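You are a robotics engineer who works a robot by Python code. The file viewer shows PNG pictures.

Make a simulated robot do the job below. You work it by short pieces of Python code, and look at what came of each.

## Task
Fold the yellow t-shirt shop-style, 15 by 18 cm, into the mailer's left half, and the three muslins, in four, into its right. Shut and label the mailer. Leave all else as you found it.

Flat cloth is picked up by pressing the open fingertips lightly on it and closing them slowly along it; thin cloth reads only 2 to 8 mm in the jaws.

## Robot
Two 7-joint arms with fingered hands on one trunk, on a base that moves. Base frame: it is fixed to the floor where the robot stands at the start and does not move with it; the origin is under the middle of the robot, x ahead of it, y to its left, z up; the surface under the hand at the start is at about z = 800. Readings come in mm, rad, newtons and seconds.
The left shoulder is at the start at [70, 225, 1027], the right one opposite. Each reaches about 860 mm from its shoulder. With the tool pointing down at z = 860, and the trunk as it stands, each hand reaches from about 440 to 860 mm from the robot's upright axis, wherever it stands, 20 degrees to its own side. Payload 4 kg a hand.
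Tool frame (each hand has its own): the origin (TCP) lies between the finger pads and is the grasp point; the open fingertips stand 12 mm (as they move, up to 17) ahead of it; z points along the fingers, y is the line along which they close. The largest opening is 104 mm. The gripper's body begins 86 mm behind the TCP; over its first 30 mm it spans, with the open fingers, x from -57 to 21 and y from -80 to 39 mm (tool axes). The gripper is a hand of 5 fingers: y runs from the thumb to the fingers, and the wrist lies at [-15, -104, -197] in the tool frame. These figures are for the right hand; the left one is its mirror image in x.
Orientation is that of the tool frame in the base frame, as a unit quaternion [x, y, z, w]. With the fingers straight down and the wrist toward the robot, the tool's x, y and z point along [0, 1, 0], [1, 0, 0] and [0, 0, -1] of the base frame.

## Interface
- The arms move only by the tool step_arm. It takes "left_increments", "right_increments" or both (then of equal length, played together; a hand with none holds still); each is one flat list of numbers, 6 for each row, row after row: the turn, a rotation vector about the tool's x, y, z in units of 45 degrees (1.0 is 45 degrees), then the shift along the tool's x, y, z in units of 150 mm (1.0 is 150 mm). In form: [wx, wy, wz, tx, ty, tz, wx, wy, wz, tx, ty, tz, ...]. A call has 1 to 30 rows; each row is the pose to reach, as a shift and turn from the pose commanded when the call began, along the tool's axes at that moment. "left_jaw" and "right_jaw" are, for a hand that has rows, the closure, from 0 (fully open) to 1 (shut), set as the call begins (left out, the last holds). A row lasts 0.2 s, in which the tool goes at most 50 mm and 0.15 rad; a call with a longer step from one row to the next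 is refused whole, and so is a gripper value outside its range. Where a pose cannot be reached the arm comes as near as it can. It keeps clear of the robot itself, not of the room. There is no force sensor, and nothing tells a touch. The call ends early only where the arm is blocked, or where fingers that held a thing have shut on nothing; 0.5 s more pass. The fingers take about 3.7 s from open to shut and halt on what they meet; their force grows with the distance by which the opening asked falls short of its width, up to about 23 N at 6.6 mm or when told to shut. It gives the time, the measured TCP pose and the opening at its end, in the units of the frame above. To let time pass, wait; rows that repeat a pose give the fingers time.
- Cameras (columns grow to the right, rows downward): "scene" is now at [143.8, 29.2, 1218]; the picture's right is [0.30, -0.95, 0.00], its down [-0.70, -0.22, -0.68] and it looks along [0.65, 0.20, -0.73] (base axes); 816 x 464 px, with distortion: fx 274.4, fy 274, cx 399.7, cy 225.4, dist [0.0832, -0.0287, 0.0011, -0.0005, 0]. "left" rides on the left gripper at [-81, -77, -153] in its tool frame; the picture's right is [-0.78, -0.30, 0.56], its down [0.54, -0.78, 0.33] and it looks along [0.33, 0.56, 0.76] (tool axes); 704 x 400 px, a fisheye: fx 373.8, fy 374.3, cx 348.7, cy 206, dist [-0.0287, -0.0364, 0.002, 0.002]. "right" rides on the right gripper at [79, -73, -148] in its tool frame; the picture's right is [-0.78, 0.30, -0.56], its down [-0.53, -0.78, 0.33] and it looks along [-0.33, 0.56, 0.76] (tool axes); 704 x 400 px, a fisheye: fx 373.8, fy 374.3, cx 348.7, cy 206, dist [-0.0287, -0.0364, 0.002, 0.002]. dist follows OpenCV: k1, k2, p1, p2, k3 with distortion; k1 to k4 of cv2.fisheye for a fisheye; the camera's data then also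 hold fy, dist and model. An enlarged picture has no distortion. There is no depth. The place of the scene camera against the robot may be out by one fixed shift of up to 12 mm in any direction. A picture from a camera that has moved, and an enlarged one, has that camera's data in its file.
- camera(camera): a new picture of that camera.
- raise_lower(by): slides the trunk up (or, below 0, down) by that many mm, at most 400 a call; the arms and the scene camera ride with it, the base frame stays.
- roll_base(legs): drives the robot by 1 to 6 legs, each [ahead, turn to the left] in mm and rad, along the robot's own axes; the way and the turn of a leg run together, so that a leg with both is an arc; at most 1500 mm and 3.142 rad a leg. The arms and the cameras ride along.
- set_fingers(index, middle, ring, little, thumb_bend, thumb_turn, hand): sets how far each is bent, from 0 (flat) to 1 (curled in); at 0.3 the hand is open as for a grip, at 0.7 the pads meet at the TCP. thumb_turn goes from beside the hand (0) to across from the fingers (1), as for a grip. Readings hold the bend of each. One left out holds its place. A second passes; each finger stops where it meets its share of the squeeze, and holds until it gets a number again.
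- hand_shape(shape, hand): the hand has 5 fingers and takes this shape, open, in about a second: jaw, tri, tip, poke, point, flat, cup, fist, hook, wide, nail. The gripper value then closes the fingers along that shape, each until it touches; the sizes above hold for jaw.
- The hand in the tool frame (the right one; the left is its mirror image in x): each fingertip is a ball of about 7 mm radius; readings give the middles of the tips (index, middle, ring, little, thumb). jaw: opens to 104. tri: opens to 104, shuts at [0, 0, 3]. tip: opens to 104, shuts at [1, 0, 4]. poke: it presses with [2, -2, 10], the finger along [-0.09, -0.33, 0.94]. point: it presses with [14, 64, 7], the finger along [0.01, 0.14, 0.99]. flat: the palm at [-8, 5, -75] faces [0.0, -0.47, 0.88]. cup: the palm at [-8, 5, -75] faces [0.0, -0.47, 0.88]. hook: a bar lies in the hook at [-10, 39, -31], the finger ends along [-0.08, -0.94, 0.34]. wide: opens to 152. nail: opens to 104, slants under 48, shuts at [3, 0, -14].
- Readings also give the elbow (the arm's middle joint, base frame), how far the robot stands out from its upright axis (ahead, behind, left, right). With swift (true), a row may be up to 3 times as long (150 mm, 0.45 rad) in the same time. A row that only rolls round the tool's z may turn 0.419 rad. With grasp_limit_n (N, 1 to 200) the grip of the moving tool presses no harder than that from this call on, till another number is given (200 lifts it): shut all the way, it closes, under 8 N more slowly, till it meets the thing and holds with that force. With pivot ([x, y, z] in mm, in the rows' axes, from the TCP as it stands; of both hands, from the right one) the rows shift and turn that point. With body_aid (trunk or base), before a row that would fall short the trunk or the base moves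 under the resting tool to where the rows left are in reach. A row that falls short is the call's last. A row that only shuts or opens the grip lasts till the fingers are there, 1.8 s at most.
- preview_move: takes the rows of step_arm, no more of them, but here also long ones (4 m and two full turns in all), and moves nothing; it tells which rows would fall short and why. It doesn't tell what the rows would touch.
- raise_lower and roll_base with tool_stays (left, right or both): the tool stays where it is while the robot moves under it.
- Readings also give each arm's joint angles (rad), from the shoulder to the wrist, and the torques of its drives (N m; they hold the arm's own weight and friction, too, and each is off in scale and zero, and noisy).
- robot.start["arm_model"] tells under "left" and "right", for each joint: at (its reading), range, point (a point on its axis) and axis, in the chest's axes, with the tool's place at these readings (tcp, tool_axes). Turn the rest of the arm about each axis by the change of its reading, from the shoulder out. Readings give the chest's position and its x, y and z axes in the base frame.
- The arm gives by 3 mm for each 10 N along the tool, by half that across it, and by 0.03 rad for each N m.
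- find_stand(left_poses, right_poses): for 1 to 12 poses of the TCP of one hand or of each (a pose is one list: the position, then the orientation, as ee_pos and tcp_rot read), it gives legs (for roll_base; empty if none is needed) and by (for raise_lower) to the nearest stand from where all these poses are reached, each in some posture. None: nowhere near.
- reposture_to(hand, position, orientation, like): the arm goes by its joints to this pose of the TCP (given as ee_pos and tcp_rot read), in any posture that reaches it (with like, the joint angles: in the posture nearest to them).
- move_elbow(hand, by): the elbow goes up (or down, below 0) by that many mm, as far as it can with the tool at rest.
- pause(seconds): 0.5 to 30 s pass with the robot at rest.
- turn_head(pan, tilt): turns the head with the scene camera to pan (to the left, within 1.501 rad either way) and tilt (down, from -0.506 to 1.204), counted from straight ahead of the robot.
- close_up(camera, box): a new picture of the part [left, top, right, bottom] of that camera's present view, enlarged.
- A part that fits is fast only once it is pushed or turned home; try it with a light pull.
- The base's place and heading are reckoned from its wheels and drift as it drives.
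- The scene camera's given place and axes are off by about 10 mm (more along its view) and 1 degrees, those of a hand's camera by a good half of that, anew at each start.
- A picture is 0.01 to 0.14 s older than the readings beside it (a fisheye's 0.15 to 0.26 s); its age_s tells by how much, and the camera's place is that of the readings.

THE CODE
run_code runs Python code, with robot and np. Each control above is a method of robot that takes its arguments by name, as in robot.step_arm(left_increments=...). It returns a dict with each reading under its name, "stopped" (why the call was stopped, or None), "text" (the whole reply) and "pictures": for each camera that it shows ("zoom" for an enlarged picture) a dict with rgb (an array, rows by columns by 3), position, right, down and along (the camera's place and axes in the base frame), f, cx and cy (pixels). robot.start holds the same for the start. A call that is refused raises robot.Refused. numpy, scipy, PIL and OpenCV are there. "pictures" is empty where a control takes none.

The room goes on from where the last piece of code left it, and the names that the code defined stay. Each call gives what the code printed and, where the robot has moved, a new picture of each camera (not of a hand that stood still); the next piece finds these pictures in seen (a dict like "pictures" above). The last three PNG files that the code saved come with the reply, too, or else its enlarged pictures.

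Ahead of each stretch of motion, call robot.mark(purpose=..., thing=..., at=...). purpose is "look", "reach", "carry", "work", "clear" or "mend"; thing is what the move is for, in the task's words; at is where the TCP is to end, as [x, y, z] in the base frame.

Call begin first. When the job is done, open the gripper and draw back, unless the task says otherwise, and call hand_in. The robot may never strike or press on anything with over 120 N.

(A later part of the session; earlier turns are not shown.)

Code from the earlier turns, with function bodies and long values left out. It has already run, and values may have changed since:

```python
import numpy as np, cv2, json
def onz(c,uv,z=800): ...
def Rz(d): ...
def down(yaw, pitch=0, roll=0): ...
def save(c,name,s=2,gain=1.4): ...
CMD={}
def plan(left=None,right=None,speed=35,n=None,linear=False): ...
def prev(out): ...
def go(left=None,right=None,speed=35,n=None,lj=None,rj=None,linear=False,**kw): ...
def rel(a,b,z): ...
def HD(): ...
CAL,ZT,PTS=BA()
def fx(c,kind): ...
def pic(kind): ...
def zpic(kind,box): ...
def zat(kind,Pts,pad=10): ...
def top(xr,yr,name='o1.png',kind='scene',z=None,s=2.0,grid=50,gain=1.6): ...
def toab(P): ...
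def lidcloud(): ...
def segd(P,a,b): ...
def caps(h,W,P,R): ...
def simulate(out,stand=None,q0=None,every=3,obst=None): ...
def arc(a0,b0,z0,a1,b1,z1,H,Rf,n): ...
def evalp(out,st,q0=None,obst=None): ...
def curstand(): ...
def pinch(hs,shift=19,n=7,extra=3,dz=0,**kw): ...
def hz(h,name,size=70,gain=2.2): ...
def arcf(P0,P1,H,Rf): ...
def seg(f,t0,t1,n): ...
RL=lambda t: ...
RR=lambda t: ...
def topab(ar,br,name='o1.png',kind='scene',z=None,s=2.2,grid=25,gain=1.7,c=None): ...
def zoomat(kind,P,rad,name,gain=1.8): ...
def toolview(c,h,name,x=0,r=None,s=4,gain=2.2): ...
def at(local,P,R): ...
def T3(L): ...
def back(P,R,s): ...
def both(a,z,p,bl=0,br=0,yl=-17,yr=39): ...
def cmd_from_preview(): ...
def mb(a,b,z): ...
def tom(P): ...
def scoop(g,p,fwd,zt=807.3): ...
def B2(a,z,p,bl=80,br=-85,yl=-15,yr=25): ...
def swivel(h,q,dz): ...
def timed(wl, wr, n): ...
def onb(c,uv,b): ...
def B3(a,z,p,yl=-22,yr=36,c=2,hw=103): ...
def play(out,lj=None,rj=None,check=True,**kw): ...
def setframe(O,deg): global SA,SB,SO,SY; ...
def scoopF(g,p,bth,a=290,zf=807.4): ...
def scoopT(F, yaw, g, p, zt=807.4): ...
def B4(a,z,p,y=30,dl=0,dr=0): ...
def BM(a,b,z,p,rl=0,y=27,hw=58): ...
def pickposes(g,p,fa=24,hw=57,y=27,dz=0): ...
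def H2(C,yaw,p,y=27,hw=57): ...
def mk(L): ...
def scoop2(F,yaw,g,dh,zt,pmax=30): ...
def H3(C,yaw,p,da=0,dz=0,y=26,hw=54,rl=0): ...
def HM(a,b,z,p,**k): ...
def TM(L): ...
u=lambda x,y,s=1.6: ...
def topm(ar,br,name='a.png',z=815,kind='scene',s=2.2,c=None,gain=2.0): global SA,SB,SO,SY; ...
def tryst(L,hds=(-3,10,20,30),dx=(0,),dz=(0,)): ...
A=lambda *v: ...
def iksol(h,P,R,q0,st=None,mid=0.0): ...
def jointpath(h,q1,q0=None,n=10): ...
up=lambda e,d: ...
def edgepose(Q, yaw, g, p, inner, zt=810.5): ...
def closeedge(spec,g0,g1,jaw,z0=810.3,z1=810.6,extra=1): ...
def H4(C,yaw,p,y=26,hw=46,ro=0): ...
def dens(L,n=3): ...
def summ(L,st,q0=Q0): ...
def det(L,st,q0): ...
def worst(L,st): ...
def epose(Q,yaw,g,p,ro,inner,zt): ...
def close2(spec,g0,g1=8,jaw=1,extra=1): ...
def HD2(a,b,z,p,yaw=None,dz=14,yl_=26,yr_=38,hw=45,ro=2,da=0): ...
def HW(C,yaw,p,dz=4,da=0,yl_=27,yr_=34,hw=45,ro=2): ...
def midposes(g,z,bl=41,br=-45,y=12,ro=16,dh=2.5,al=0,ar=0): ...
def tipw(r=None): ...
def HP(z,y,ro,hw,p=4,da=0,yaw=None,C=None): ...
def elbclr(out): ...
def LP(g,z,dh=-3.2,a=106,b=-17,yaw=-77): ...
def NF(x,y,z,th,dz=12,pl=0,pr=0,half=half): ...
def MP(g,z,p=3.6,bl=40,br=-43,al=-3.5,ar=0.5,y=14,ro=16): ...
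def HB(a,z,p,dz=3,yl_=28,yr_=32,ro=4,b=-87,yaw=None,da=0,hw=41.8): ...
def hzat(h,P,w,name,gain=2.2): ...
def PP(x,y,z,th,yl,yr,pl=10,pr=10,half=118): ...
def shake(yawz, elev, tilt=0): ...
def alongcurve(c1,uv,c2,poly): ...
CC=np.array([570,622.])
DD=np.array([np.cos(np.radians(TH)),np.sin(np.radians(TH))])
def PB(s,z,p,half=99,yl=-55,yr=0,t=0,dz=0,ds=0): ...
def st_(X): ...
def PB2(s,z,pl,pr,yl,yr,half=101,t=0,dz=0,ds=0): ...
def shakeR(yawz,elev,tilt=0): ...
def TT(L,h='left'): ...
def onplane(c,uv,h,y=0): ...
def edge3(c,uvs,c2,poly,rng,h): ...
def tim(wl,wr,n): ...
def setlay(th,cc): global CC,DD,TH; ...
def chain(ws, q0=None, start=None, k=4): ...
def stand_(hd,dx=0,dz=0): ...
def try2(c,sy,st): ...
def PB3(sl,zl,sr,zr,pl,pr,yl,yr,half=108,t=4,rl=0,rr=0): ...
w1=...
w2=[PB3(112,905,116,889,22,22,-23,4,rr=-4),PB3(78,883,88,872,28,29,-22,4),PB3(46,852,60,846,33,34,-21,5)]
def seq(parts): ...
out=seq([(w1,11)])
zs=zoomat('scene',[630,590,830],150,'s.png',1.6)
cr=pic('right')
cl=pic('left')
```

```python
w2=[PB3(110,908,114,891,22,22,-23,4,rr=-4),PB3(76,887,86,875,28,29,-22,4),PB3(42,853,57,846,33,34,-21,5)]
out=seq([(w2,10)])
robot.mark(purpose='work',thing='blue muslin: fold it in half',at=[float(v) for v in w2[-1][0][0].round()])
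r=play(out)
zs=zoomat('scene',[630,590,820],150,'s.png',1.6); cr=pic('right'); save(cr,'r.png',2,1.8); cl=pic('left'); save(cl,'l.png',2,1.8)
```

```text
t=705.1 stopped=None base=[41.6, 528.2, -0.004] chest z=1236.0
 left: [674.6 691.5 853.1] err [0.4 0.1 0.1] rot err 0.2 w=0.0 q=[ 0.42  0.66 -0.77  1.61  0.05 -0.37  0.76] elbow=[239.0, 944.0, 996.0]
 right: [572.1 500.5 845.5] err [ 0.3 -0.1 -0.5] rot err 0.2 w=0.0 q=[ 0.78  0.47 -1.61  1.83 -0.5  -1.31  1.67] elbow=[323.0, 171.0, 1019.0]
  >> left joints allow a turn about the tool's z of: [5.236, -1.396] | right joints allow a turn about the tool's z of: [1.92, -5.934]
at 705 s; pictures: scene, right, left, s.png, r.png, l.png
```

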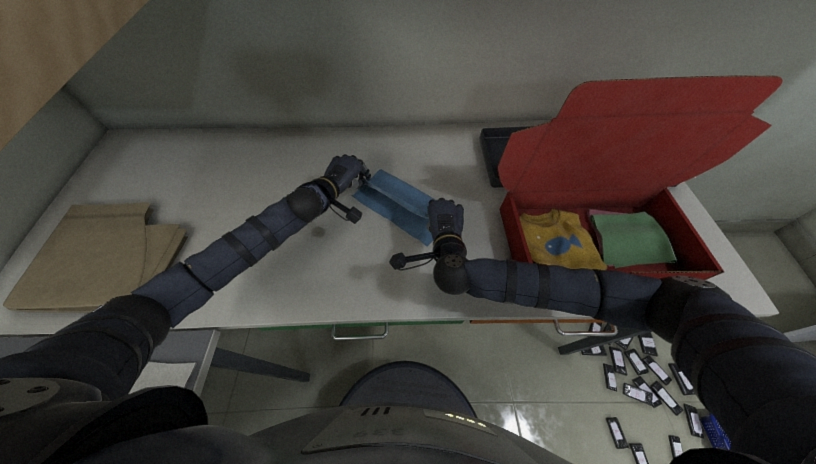

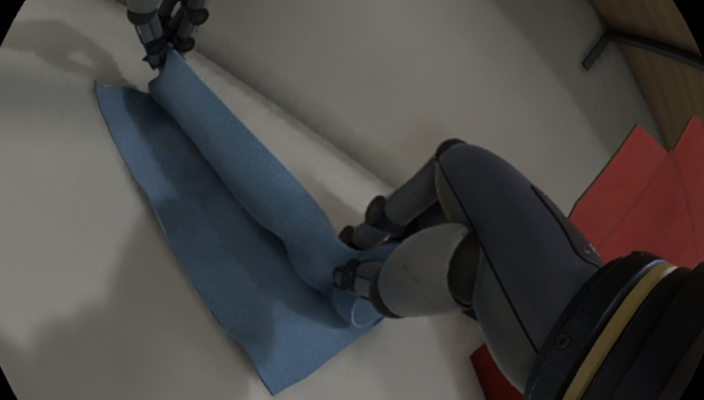

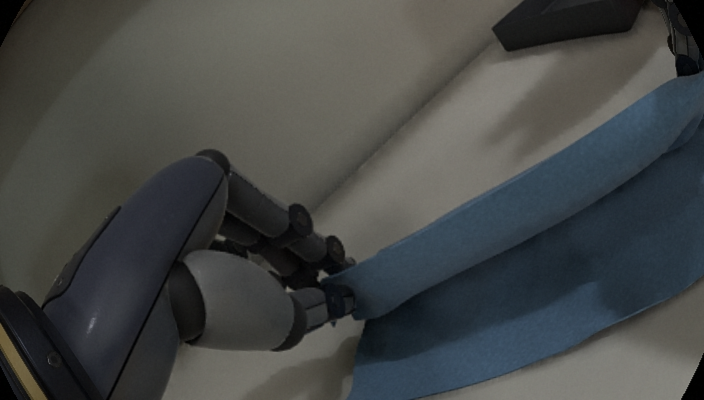

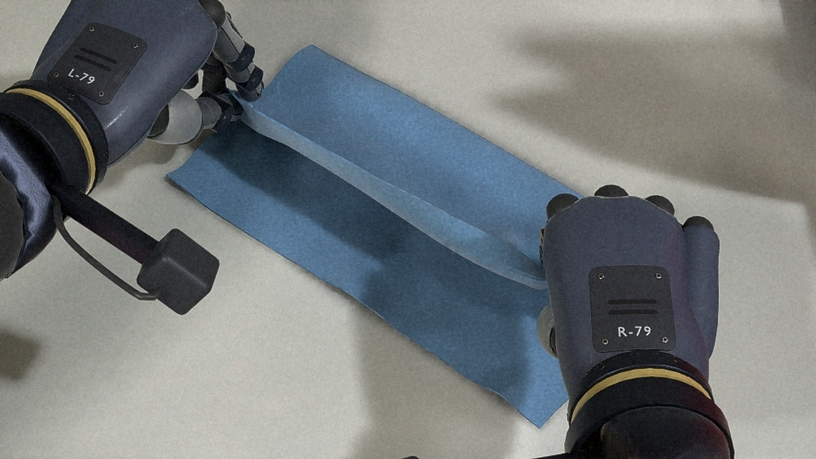

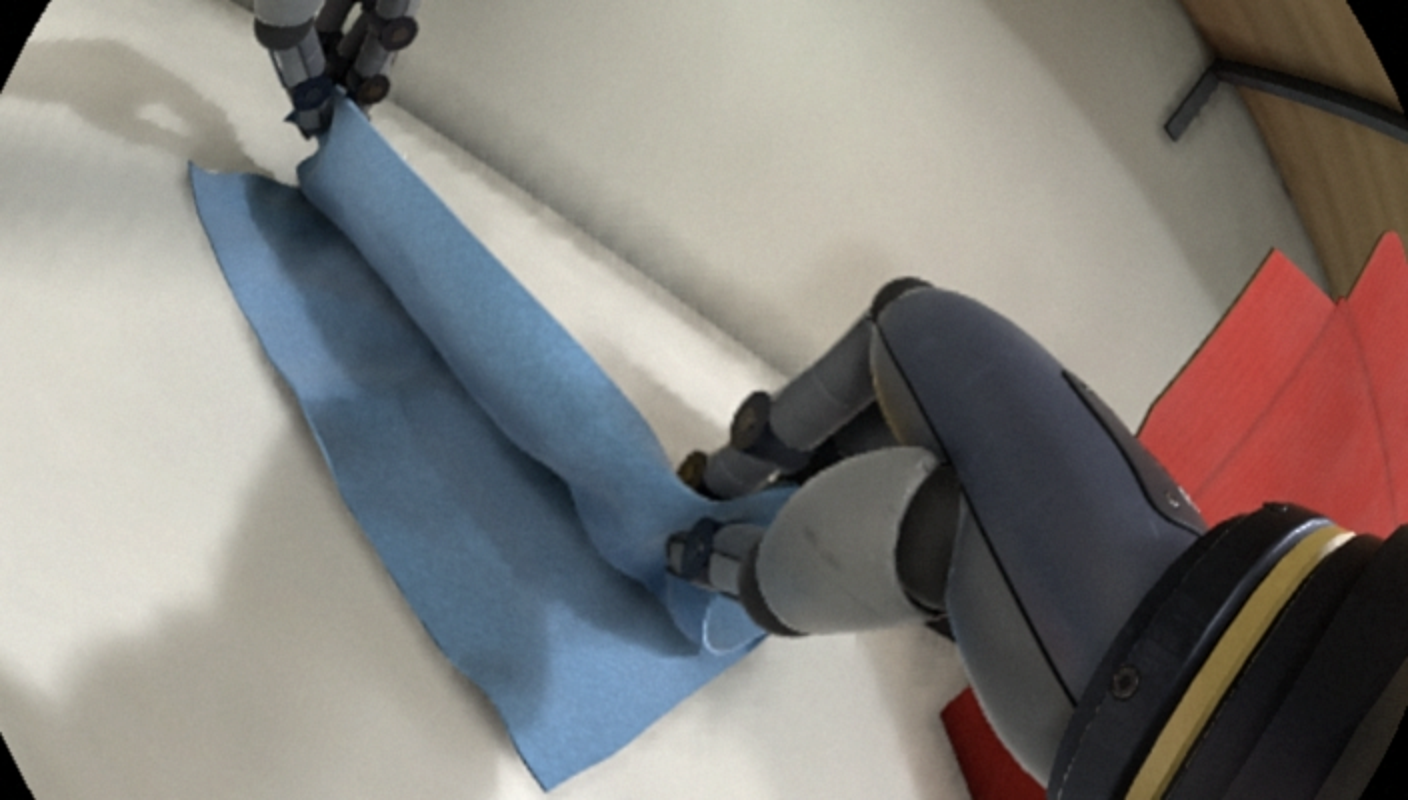

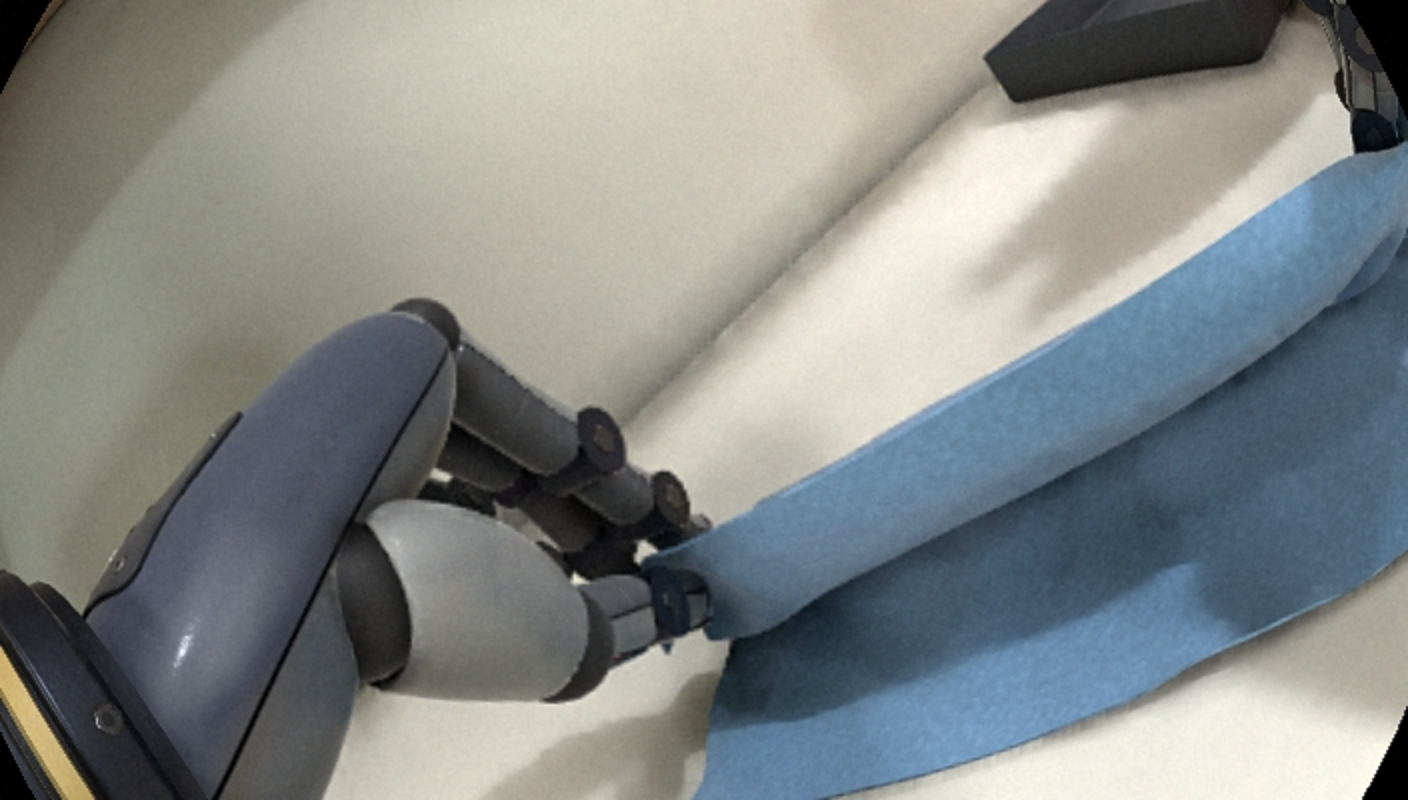

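```python
for nm,c,uv,z in [('C4',zs,(164,177),805),('C2',zs,(540,428),803),('mid',zs,(350,298),803),('foldL',zs,(313,45),812),('foldM',zs,(450,118),812),('foldR',zs,(580,193),812),('side',zs,(275,80),808)]:
    P=onz(c,uv,z); print(nm,np.round(P,1),np.round(toab(np.ravel(P)),1))
top_r=[(172,50),(200,85),(250,136),(300,188),(325,222),(345,246)]
edge3(zs,[(262,108),(310,137),(370,172),(440,210),(500,247),(535,272)],cr,top_r,(600,850),'right')
for uv in [(262,108),(310,137),(370,172),(440,210),(500,247),(535,272)]:
    X,d=alongcurve(zs,uv,cr,top_r); print(np.round(toab(X)),X[2],d)
T3([('bellyR',[(cr,(354,324)),(cl,(690,140))])])
```

```text
C4 [[651.6 731.  805. ]] [  1.7 133.5]
C2 [[508.  510.1 803. ]] [  -2.1 -130. ]
mid [[578.9 615.5 803. ]] [ 1.8 -3. ]
foldL [[753.7 657.2 812. ]] [127.5 125.4]
foldM [[702.5 570.2 812. ]] [130.5  24.5]
foldR [[653.4 493.7 812. ]] [129.8 -66.4]
side [[727.4 677.1 808. ]] [ 94.7 128.3]
(262, 108) [660.2 669.7 860. ] tool [161.2  92.8  44.8] 0.2
(310, 137) [642.7 641.4 859.3] tool [134.4  75.9  34.3] 0.2
(370, 172) [620.1 606.8 861.2] tool [101.9  55.9  18.6] 0.2
(440, 210) [597.3 568.5 862.6] tool [65.6 35.2  3. ] 0.1
(500, 247) [576.8 536.8 862.5] tool [35.8 15.9 -9.8] 0.2
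(535, 272) [563.9 518.7 861.2] tool [ 18.8   3.3 -16.8] 0.1
[42. 86.] 859.7 0.3
[42. 53.] 859.7 0.5
[41. 12.] 861.2 0.2
[ 42. -33.] 863.0 0.5
[ 42. -71.] 862.5 0.2
[ 41. -93.] 861.2 0.2
bellyR ab [ 115.6 -120.3] xyz [612.7 455.6 780.8] [8.8 8.8]
at 705 s; pictures: none, as the robot has not moved
```

```python
w3=[PB3(20,842,37,837,35,36,-21,5),PB3(7,821,24,821,37,37,-21,5)]
out=seq([(w3,6)]); print(evalp(out,curstand())[:2])
r=play(out)
zs=zoomat('scene',[630,590,810],150,'s.png',1.6); zr=zpic('right',[60,40,460,400]); save(zr,'r.png',1,1.8); zl=zpic('left',[260,60,704,400]); save(zl,'l.png',1,1.8)
```

```text
({'left': [0, (0.87, 4), (162, 'upper-cab')], 'right': [0, (0.67, 6), (87, 'fore-lid')]}, (84, 'cam-cam'))
t=707.2 stopped=None base=[41.6, 528.2, -0.004] chest z=1236.0
 left: [645.3 709.7 820.7] err [ 0.7 -0.3 -0.3] rot err 0.4 w=0.0 q=[ 0.22  0.62 -0.61  1.6  -0.1  -0.21  0.77] elbow=[190.0, 937.0, 971.0]
 right: [544.4 518.3 820.4] err [ 0.5  0.1 -0.6] rot err 0.3 w=0.0 q=[ 0.69  0.41 -1.65  1.77 -0.66 -1.36  1.73] elbow=[307.0, 189.0, 995.0]
  >> left joints allow a turn about the tool's z of: [5.061, -1.047] | right joints allow a turn about the tool's z of: [1.745, -2.094]
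at 707 s; pictures: scene, right, left, s.png, r.png, l.png
```

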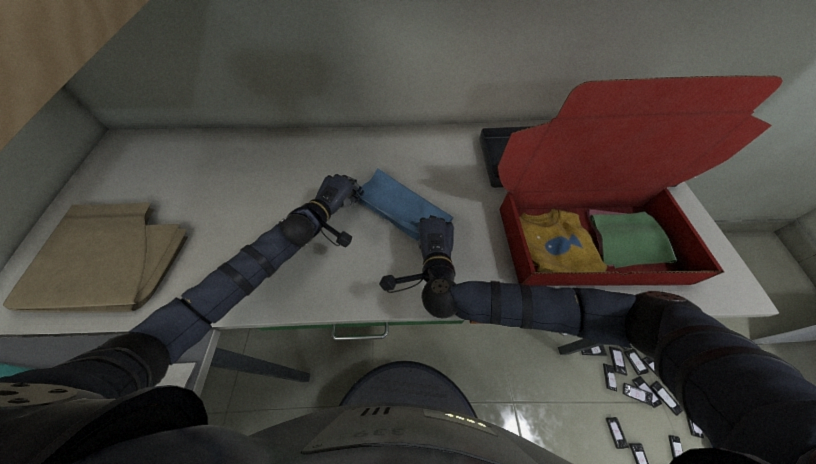

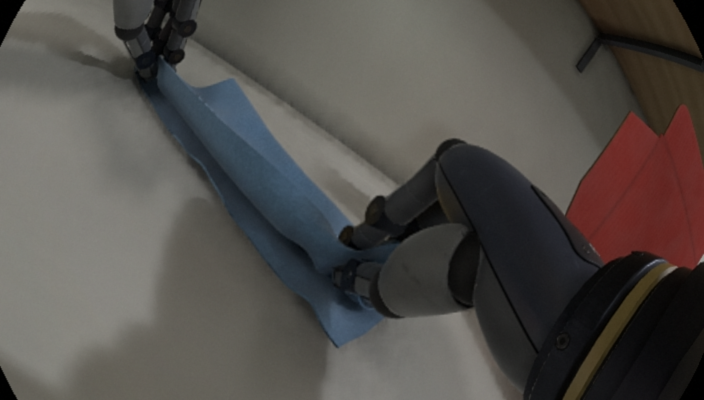

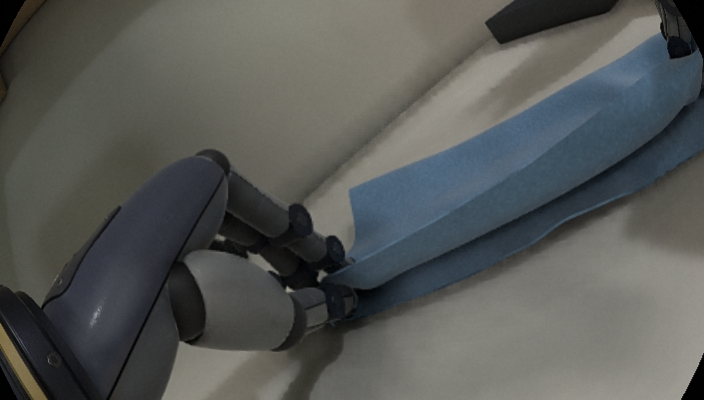

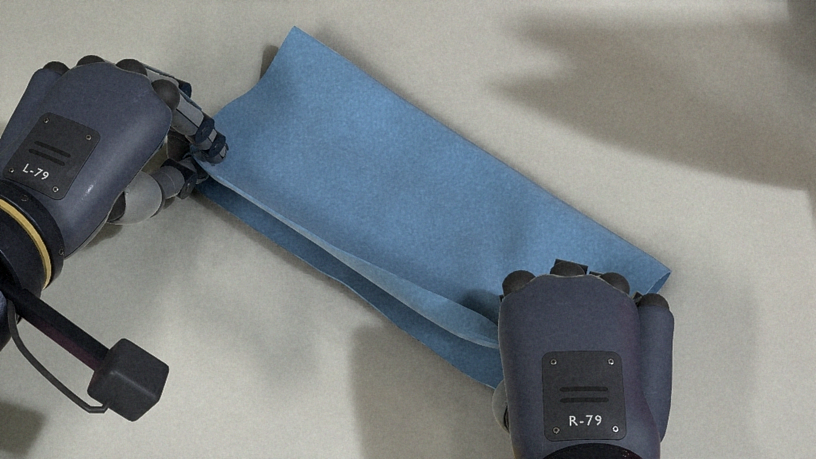

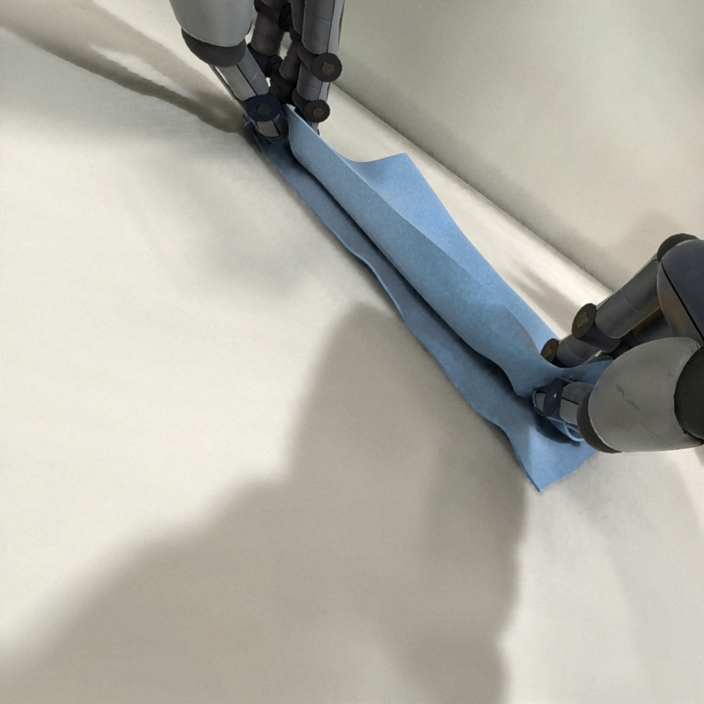

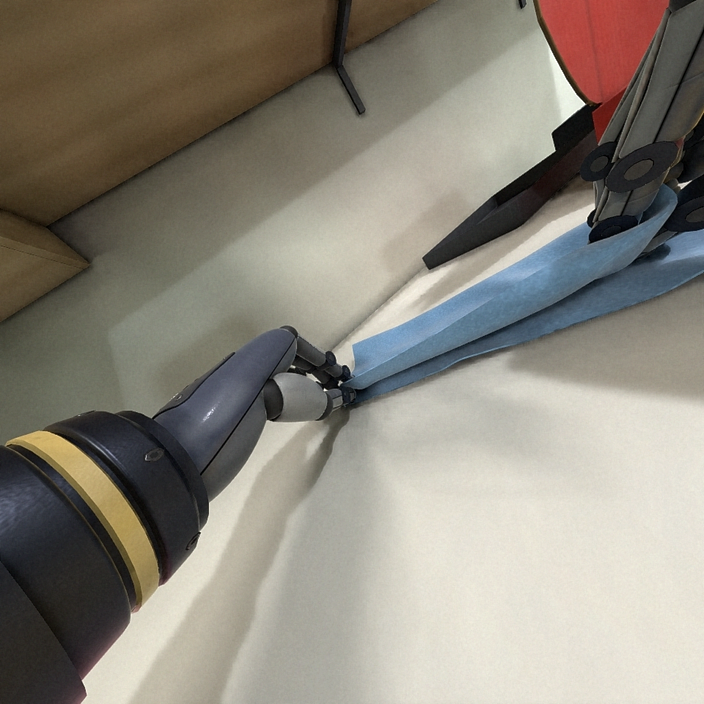

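```python
for nm,c,uv,z in [('b1',zs,(230,213),803),('b2',zs,(350,287),803),('b3',zs,(440,355),803),('C2',zr,(539,490),803),('foldL',zs,(295,26),812),('foldM',zs,(480,148),808),('foldR',zs,(670,271),808)]:
    P=onz(c,uv,z); print(nm,np.round(P,1),np.round(toab(np.ravel(P)),1))
top_r=[(288,104),(325,140),(375,190),(430,240),(480,283),(515,305),(540,340),(560,368)]
for uv in [(215,172),(270,208),(340,250),(420,287),(470,306),(495,321)]:
    X,d=alongcurve(zs,uv,zr,top_r); print('top',np.round(toab(X)),X[2],d)
bel_r=[(292,150),(340,205),(400,275),(450,330),(500,368),(520,395)]
for uv in [(270,217),(340,267),(420,313),(470,340)]:
    X,d=alongcurve(zs,uv,zr,bel_r); print('belly',np.round(toab(X)),X[2],d)
T3([('foldL',[(zs,(295,26)),(zr,(404,153)),(zl,(354,344))])])
```

```text
b1 [[621.9 687.2 803. ]] [-0.  80.6]
b2 [[578.3 615.1 803. ]] [ 1.5 -3.6]
b3 [[540.1 563.8 803. ]] [ -3.5 -67.4]
C2 [[503.1 513.1 803. ]] [  -7.7 -130.1]
foldL [[756.7 667.9 812. ]] [124.3 136.1]
foldM [[674.9 551.3 808. ]] [117.3  -6.2]
foldR [[599.1 445.1 808. ]] [ 109.7 -136.4]
top [ 1. 87.] 834.4 0.1
top [-1. 46.] 836.3 0.6
top [-0. -1.] 837.1 0.5
top [  5. -48.] 838.6 0.5
top [ 10. -75.] 840.5 0.3
top [ 12. -90.] 837.8 0.6
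belly [ 5. 54.] 815.0 0.8
belly [2. 3.] 815.6 0.5
belly [  6. -47.] 812.9 0.3
belly [  6. -80.] 817.8 0.4
foldL ab [111.7 124. ] xyz [739.6 664.4 828.9] [0.8 1.9 2.4]
at 707 s; pictures: none, as the robot has not moved
```

```python
w3=[PB3(20,829,36,828,42,41,-21,5),PB3(25,822,40,822,46,45,-21,5)]
out=seq([(w3,4)]); print(evalp(out,curstand())[:2])
r=play(out)
zs=zoomat('scene',[630,590,810],150,'s.png',1.6); zr=zpic('right',[100,30,440,370]); save(zr,'r.png',1,1.8); cl=pic('left'); save(cl,'l.png',2,1.8)
```

```text
({'left': [0, (0.86, 2), (184, 'upper-cab')], 'right': [0, (0.66, 6), (79, 'fore-lid')]}, (85, 'cam-cam'))
t=708.4 stopped=None base=[41.6, 528.2, -0.004] chest z=1235.8
 left: [659.9 700.4 821.1] err [ 0.1 -0.1 -0.9] rot err 0.4 w=0.0 q=[ 0.15  0.46 -0.44  1.48 -0.23  0.02  0.71] elbow=[177.0, 891.0, 942.0]
 right: [557.8 510.  821.5] err [ 0.4  0.3 -0.5] rot err 0.3 w=0.0 q=[ 0.68  0.41 -1.69  1.69 -0.83 -1.36  1.84] elbow=[305.0, 189.0, 993.0]
  >> left joints allow a turn about the tool's z of: [4.887, -0.698] | right joints allow a turn about the tool's z of: [1.92, -2.094]
at 709 s; pictures: scene, right, left, s.png, r.png, l.png
```

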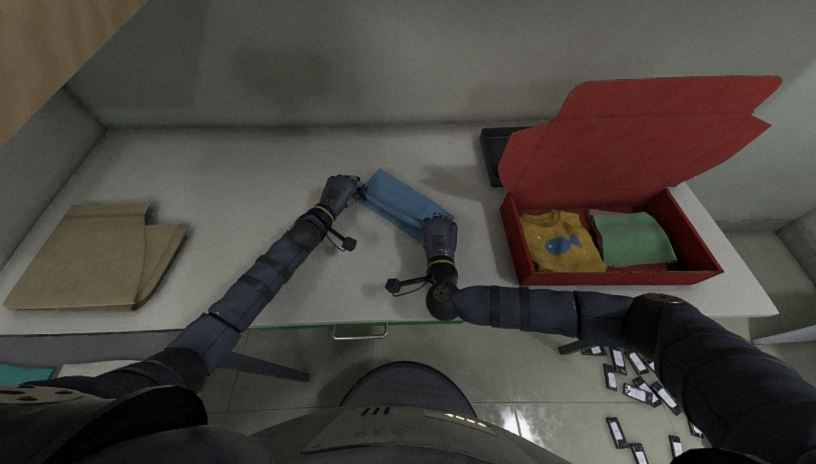

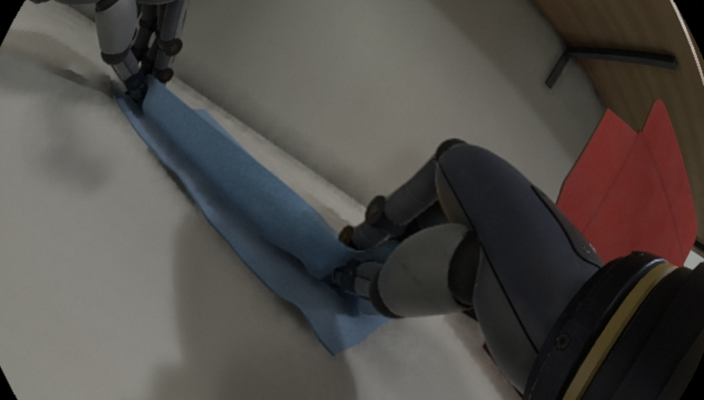

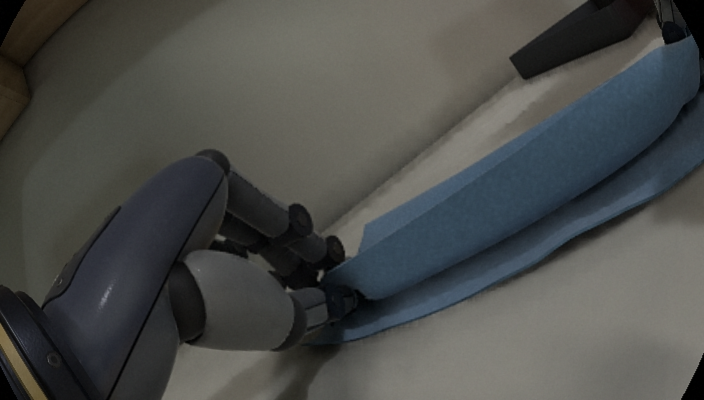

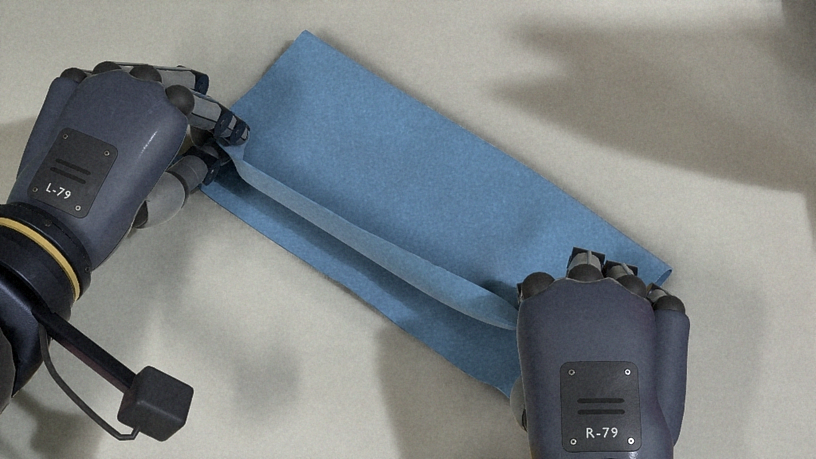

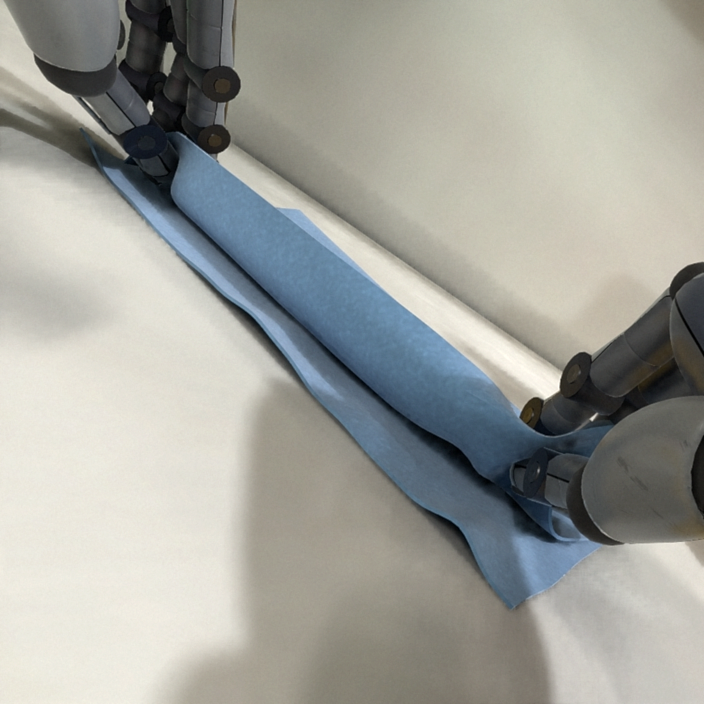

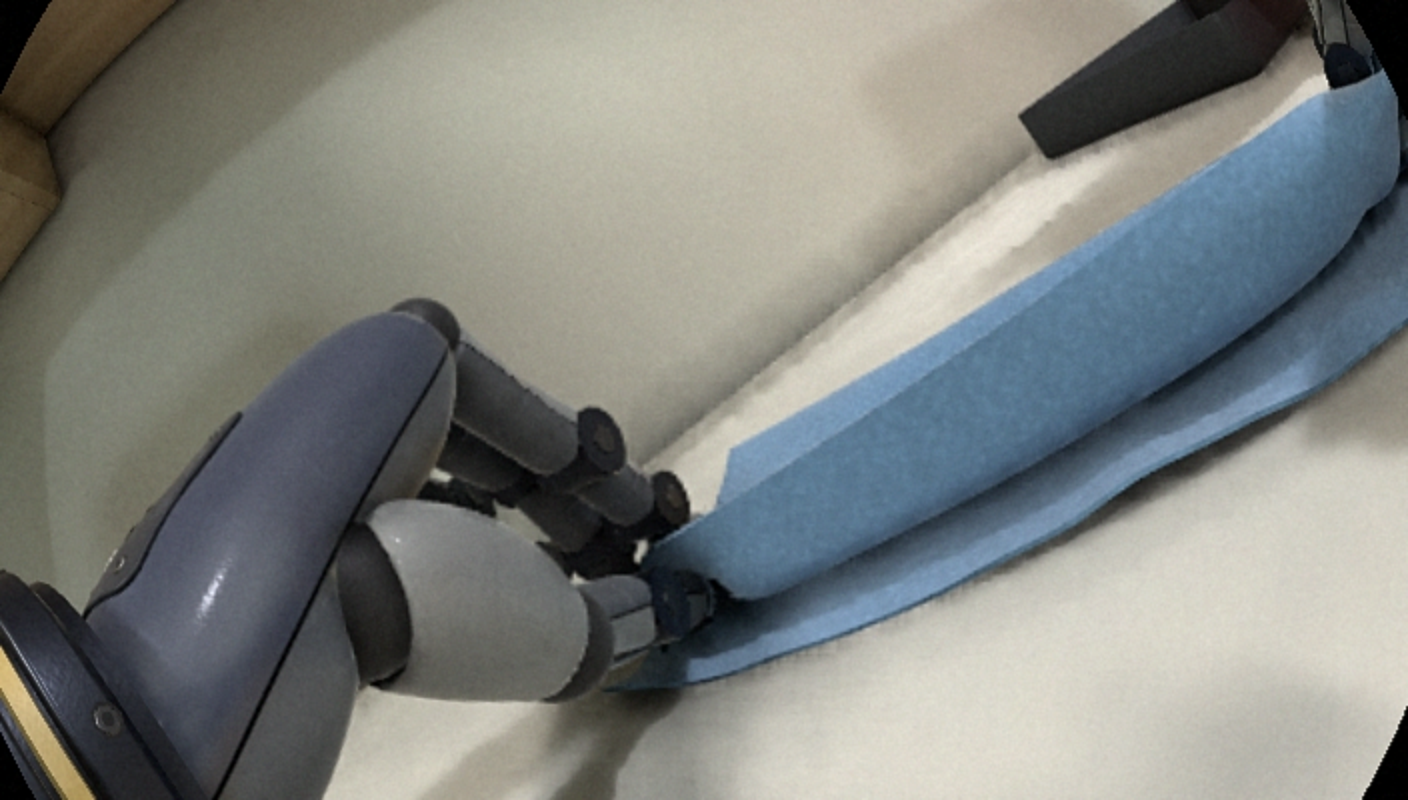

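```python
for nm,c,uv,z in [('b1',zs,(230,210),803),('b2',zs,(350,288),803),('b3',zs,(440,354),803),('C2',zr,(512,608),803),('foldL',zs,(305,30),808),('foldM',zs,(480,146),808),('foldR',zs,(671,269),808)]:
    P=onz(c,uv,z); print(nm,np.round(P,1),np.round(toab(np.ravel(P)),1))
top_r=[(177,133),(230,170),(290,220),(360,272),(430,327),(480,370),(505,400),(530,428)]
for uv in [(260,170),(310,198),(370,230),(430,262),(480,288),(510,305)]:
    X,d=alongcurve(zs,uv,zr,top_r); print('top',np.round(toab(X)),X[2],d)
bel_r=[(173,197),(230,258),(300,328),(370,390),(420,425),(460,450),(490,480)]
for uv in [(260,193),(310,223),(370,262),(430,297),(490,325)]:
    X,d=alongcurve(zs,uv,zr,bel_r); print('belly',np.round(toab(X)),X[2],d)
T3([('foldL',[(zs,(305,30)),(zr,(297,209)),(cl,(366,225))])])
```

```text
b1 [[625.5 688.8 803. ]] [ 2.2 83.8]
b2 [[578.7 615.4 803. ]] [ 1.6 -3.2]
b3 [[541.3 563.7 803. ]] [ -2.4 -66.9]
C2 [[503.1 511.8 803. ]] [  -7.2 -131.1]
foldL [[761.2 663.3 808. ]] [130.5 134.6]
foldM [[678.7 551.1 808. ]] [120.5  -4.4]
foldR [[601.7 443.1 808. ]] [ 112.9 -136.8]
top [17. 70.] 834.1 0.8
top [18. 36.] 835.3 0.8
top [20. -4.] 837.3 0.5
top [ 22. -42.] 838.6 0.6
top [ 24. -72.] 838.3 0.5
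top [ 27. -89.] 835.1 0.2
belly [18. 74.] 809.9 0.7
belly [20. 40.] 807.2 0.2
belly [20. -3.] 807.0 1.1
belly [ 21. -43.] 807.6 1.0
belly [ 23. -81.] 813.0 0.7
foldL ab [123.1 129.8] xyz [752.3 663.2 817.1] [1.7 1.4 1. ]
at 709 s; pictures: none, as the robot has not moved
```

```python
R_=[(25,40,824,43),(25,40,827,38),(23,38,828,31),(19,33,827,24),(12,25,825,17),(3,14,822,11),(-8,1,820,7),(-19,-13,819,5),(-29,-27,820,5),(-37,-38,826,5),(-40,-43,840,6)]
ws=[PB3(a,z,b,z,p,p,-21,5) for a,b,z,p in R_]
out={'left':[w[0] for w in ws],'right':[w[1] for w in ws]}; print(evalp(out,curstand())[:2])
robot.mark(purpose='clear',thing='blue muslin: let go and brush the edge flat',at=[float(v) for v in ws[-1][0][0].round()])
r=play(out,lj=0.73,rj=0.73)
zs=zoomat('scene',[630,590,810],150,'s.png',1.6); cr=pic('right'); save(cr,'r.png',2,1.8); cl=pic('left'); save(cl,'l.png',2,1.8)
```

```text
({'left': [0, (0.74, 4), (114, 'upper-cab')], 'right': [0, (0.45, 6), (79, 'fore-lid')]}, (64, 'cam-cam'))
t=711.2 stopped=None base=[41.6, 528.2, -0.004] chest z=1236.8
 left: [605.3 735.9 840. ] err [0.5 0.8 0. ] rot err 0.3 w=27.6 q=[ 0.75  0.9  -1.14  1.77  0.63 -0.77  0.64] elbow=[270.0, 1001.0, 1082.0]
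 right: [487.  554.4 839.7] err [-0.2  0.5 -0.3] rot err 0.1 w=28.3 q=[ 0.8   0.32 -1.5   1.92  0.08 -1.55  1.44] elbow=[342.0, 219.0, 1015.0]
  >> left joints allow a turn about the tool's z of: [3.142, -2.618] | right joints allow a turn about the tool's z of: [0.698, -1.396]
at 711 s; pictures: scene, right, left, s.png, r.png, l.png
```

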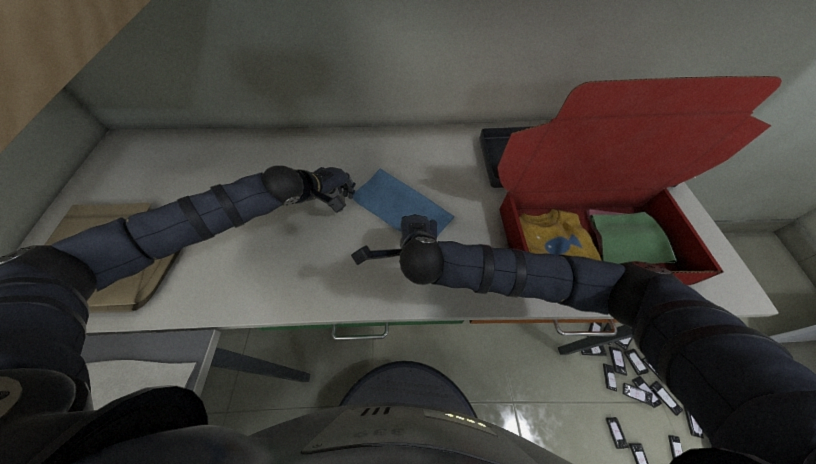

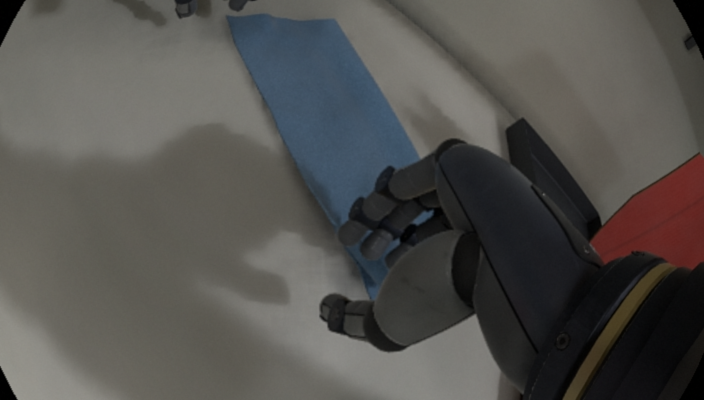

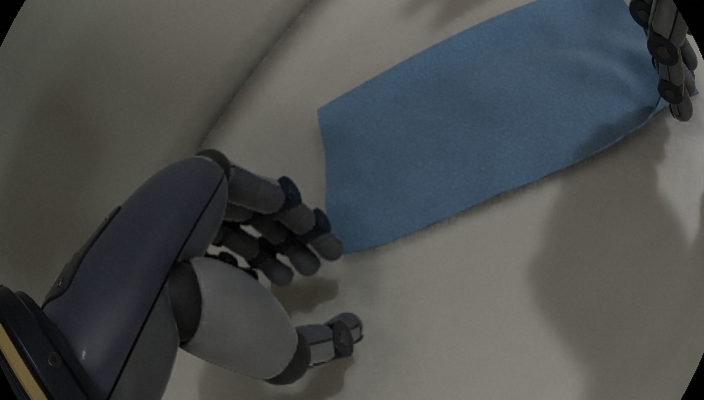

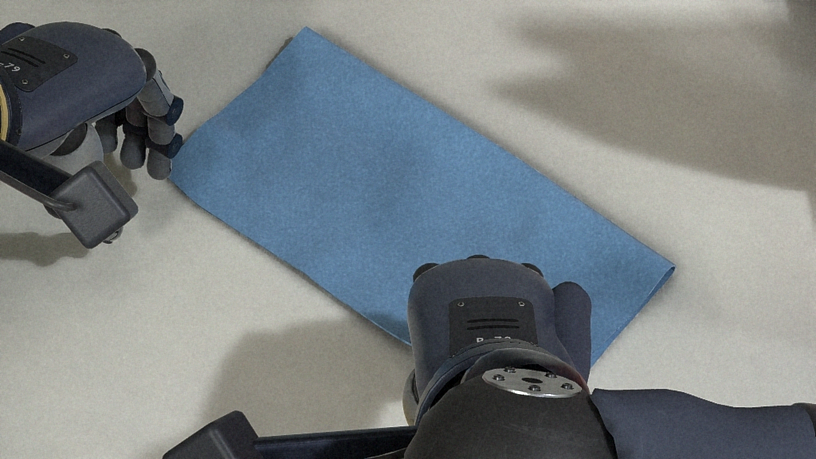

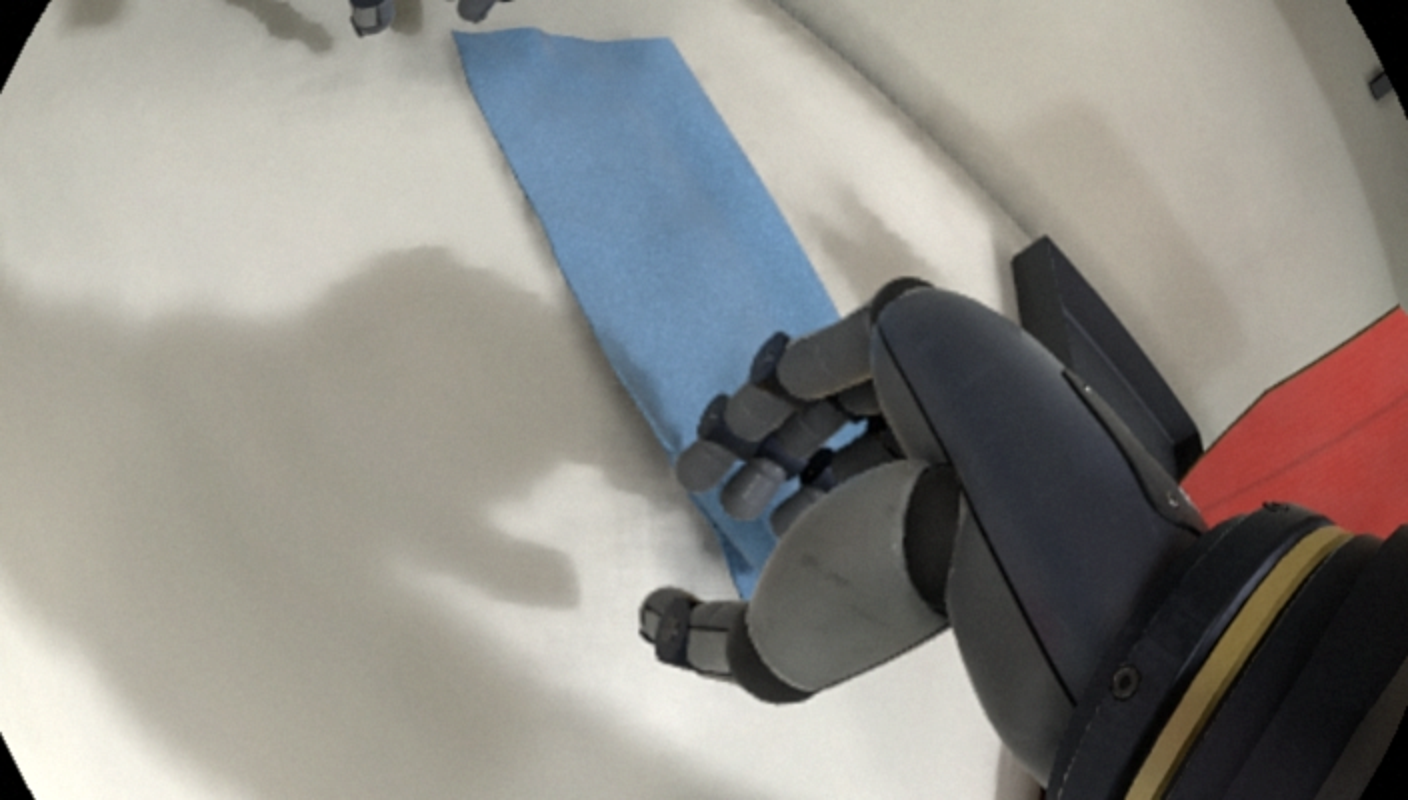

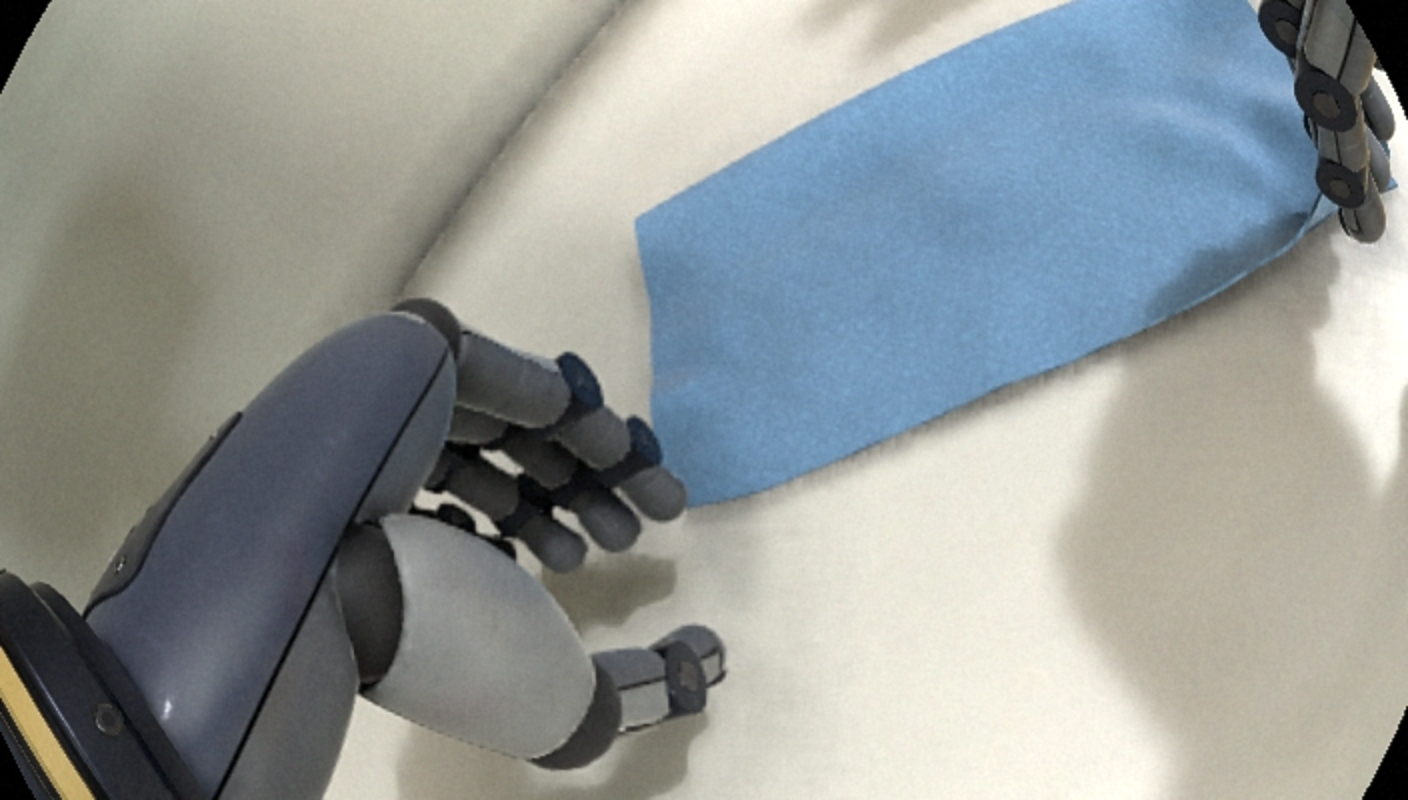

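```python
z1=zpic('left',[590,20,704,150]); save(z1,'l.png',1,2.0)
z2=zpic('right',[310,190,430,320]); save(z2,'r.png',1,2.0)
c=topab((-60,180),(-170,170),'s.png',z=806,s=2.6)
```

```text
at 711 s; pictures: l.png, r.png, s.png
```

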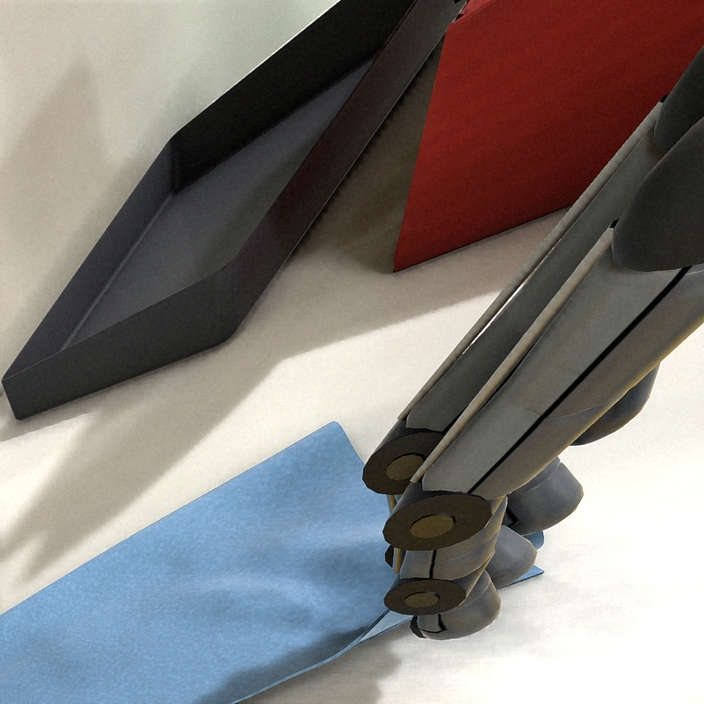

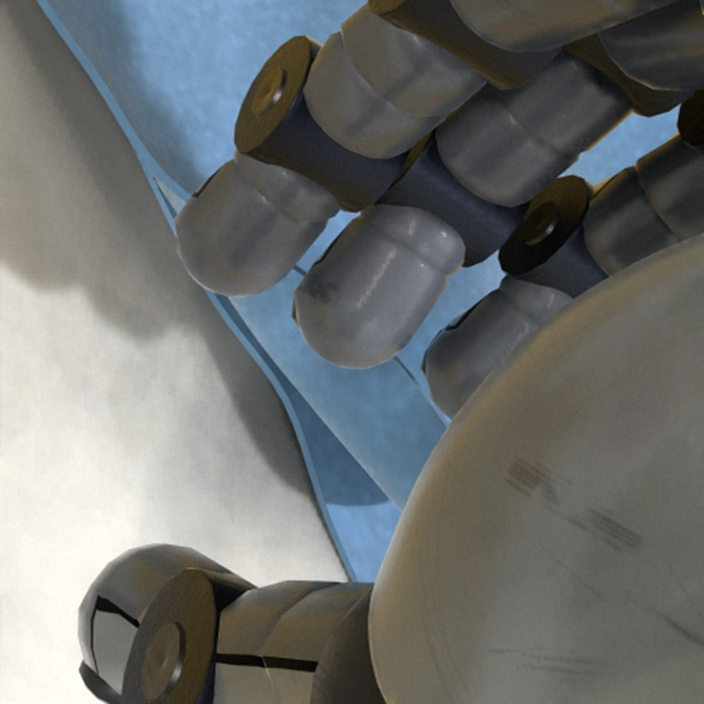

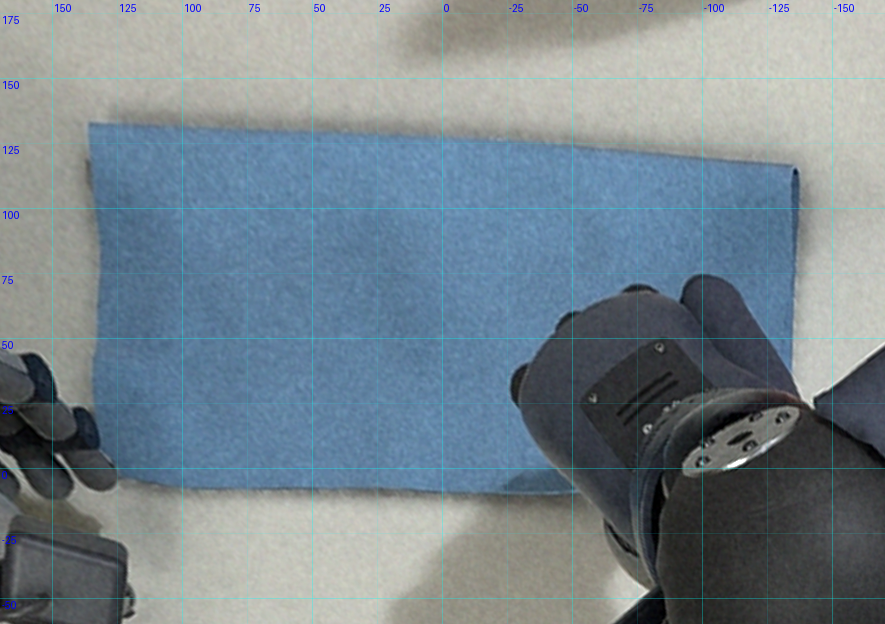

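```python
def FP(c,th,z,yl=-3,yr=44,half=92,p=-8,s=0):
    # fingertip press poses: contact (between index and middle) at +-half along the strip
    d=np.array([np.cos(np.radians(th)),np.sin(np.radians(th))]); u=np.array([-d[1],d[0]]); o=[]
    for sg,y in ((1,yl),(-1,yr)):
        R=down(th+y,p,0); P,_=at([sg*2.7,21,3.7],A(*(np.array(c)+d*s+u*sg*half),0),R); P[2]=z; o.append((P,R))
    return o
c0=np.array([628,588.]); a=FP(c0,-33.5,846,s=2); b=FP(c0,-33.5,815,s=2); c_=FP((574,638),-45,815,s=2)
mid=PB3(-32,862,-38,868,2,2,-25,7,half=104)
out=tim([mid[0],a[0]],[mid[1],a[1]],9); print(evalp(out,curstand())[:2])
q=chain([tuple(b),tuple(c_)],q0=evalp(out,curstand())[2],start=tuple(a))
```

```text
({'left': [0, (0.74, 4), (69, 'upper-cab')], 'right': [0, (0.43, 6), (105, 'palm-lid')]}, (49, 'cam-cam'))
  L [0, (0.95, 2), (71, 'upper-cab')] R [0, (0.68, 6), (107, 'palm-lid')] (49, 'cam-cam') [ 1.   0.6 -1.3  1.3  1.1 -0.9  0.1] [ 0.9  0.4 -1.4  1.6  0.5 -1.3  1.1]
  L [0, (0.99, 2), (79, 'upper-cab')] R [0, (0.45, 6), (107, 'upper-lid')] (48, 'cam-cam') [ 0.9  0.7 -1.2  1.4  1.2 -0.9 -0.2] [ 0.8  0.2 -1.4  1.7  0.4 -1.6  1.4]
at 711 s; pictures: none, as the robot has not moved
```

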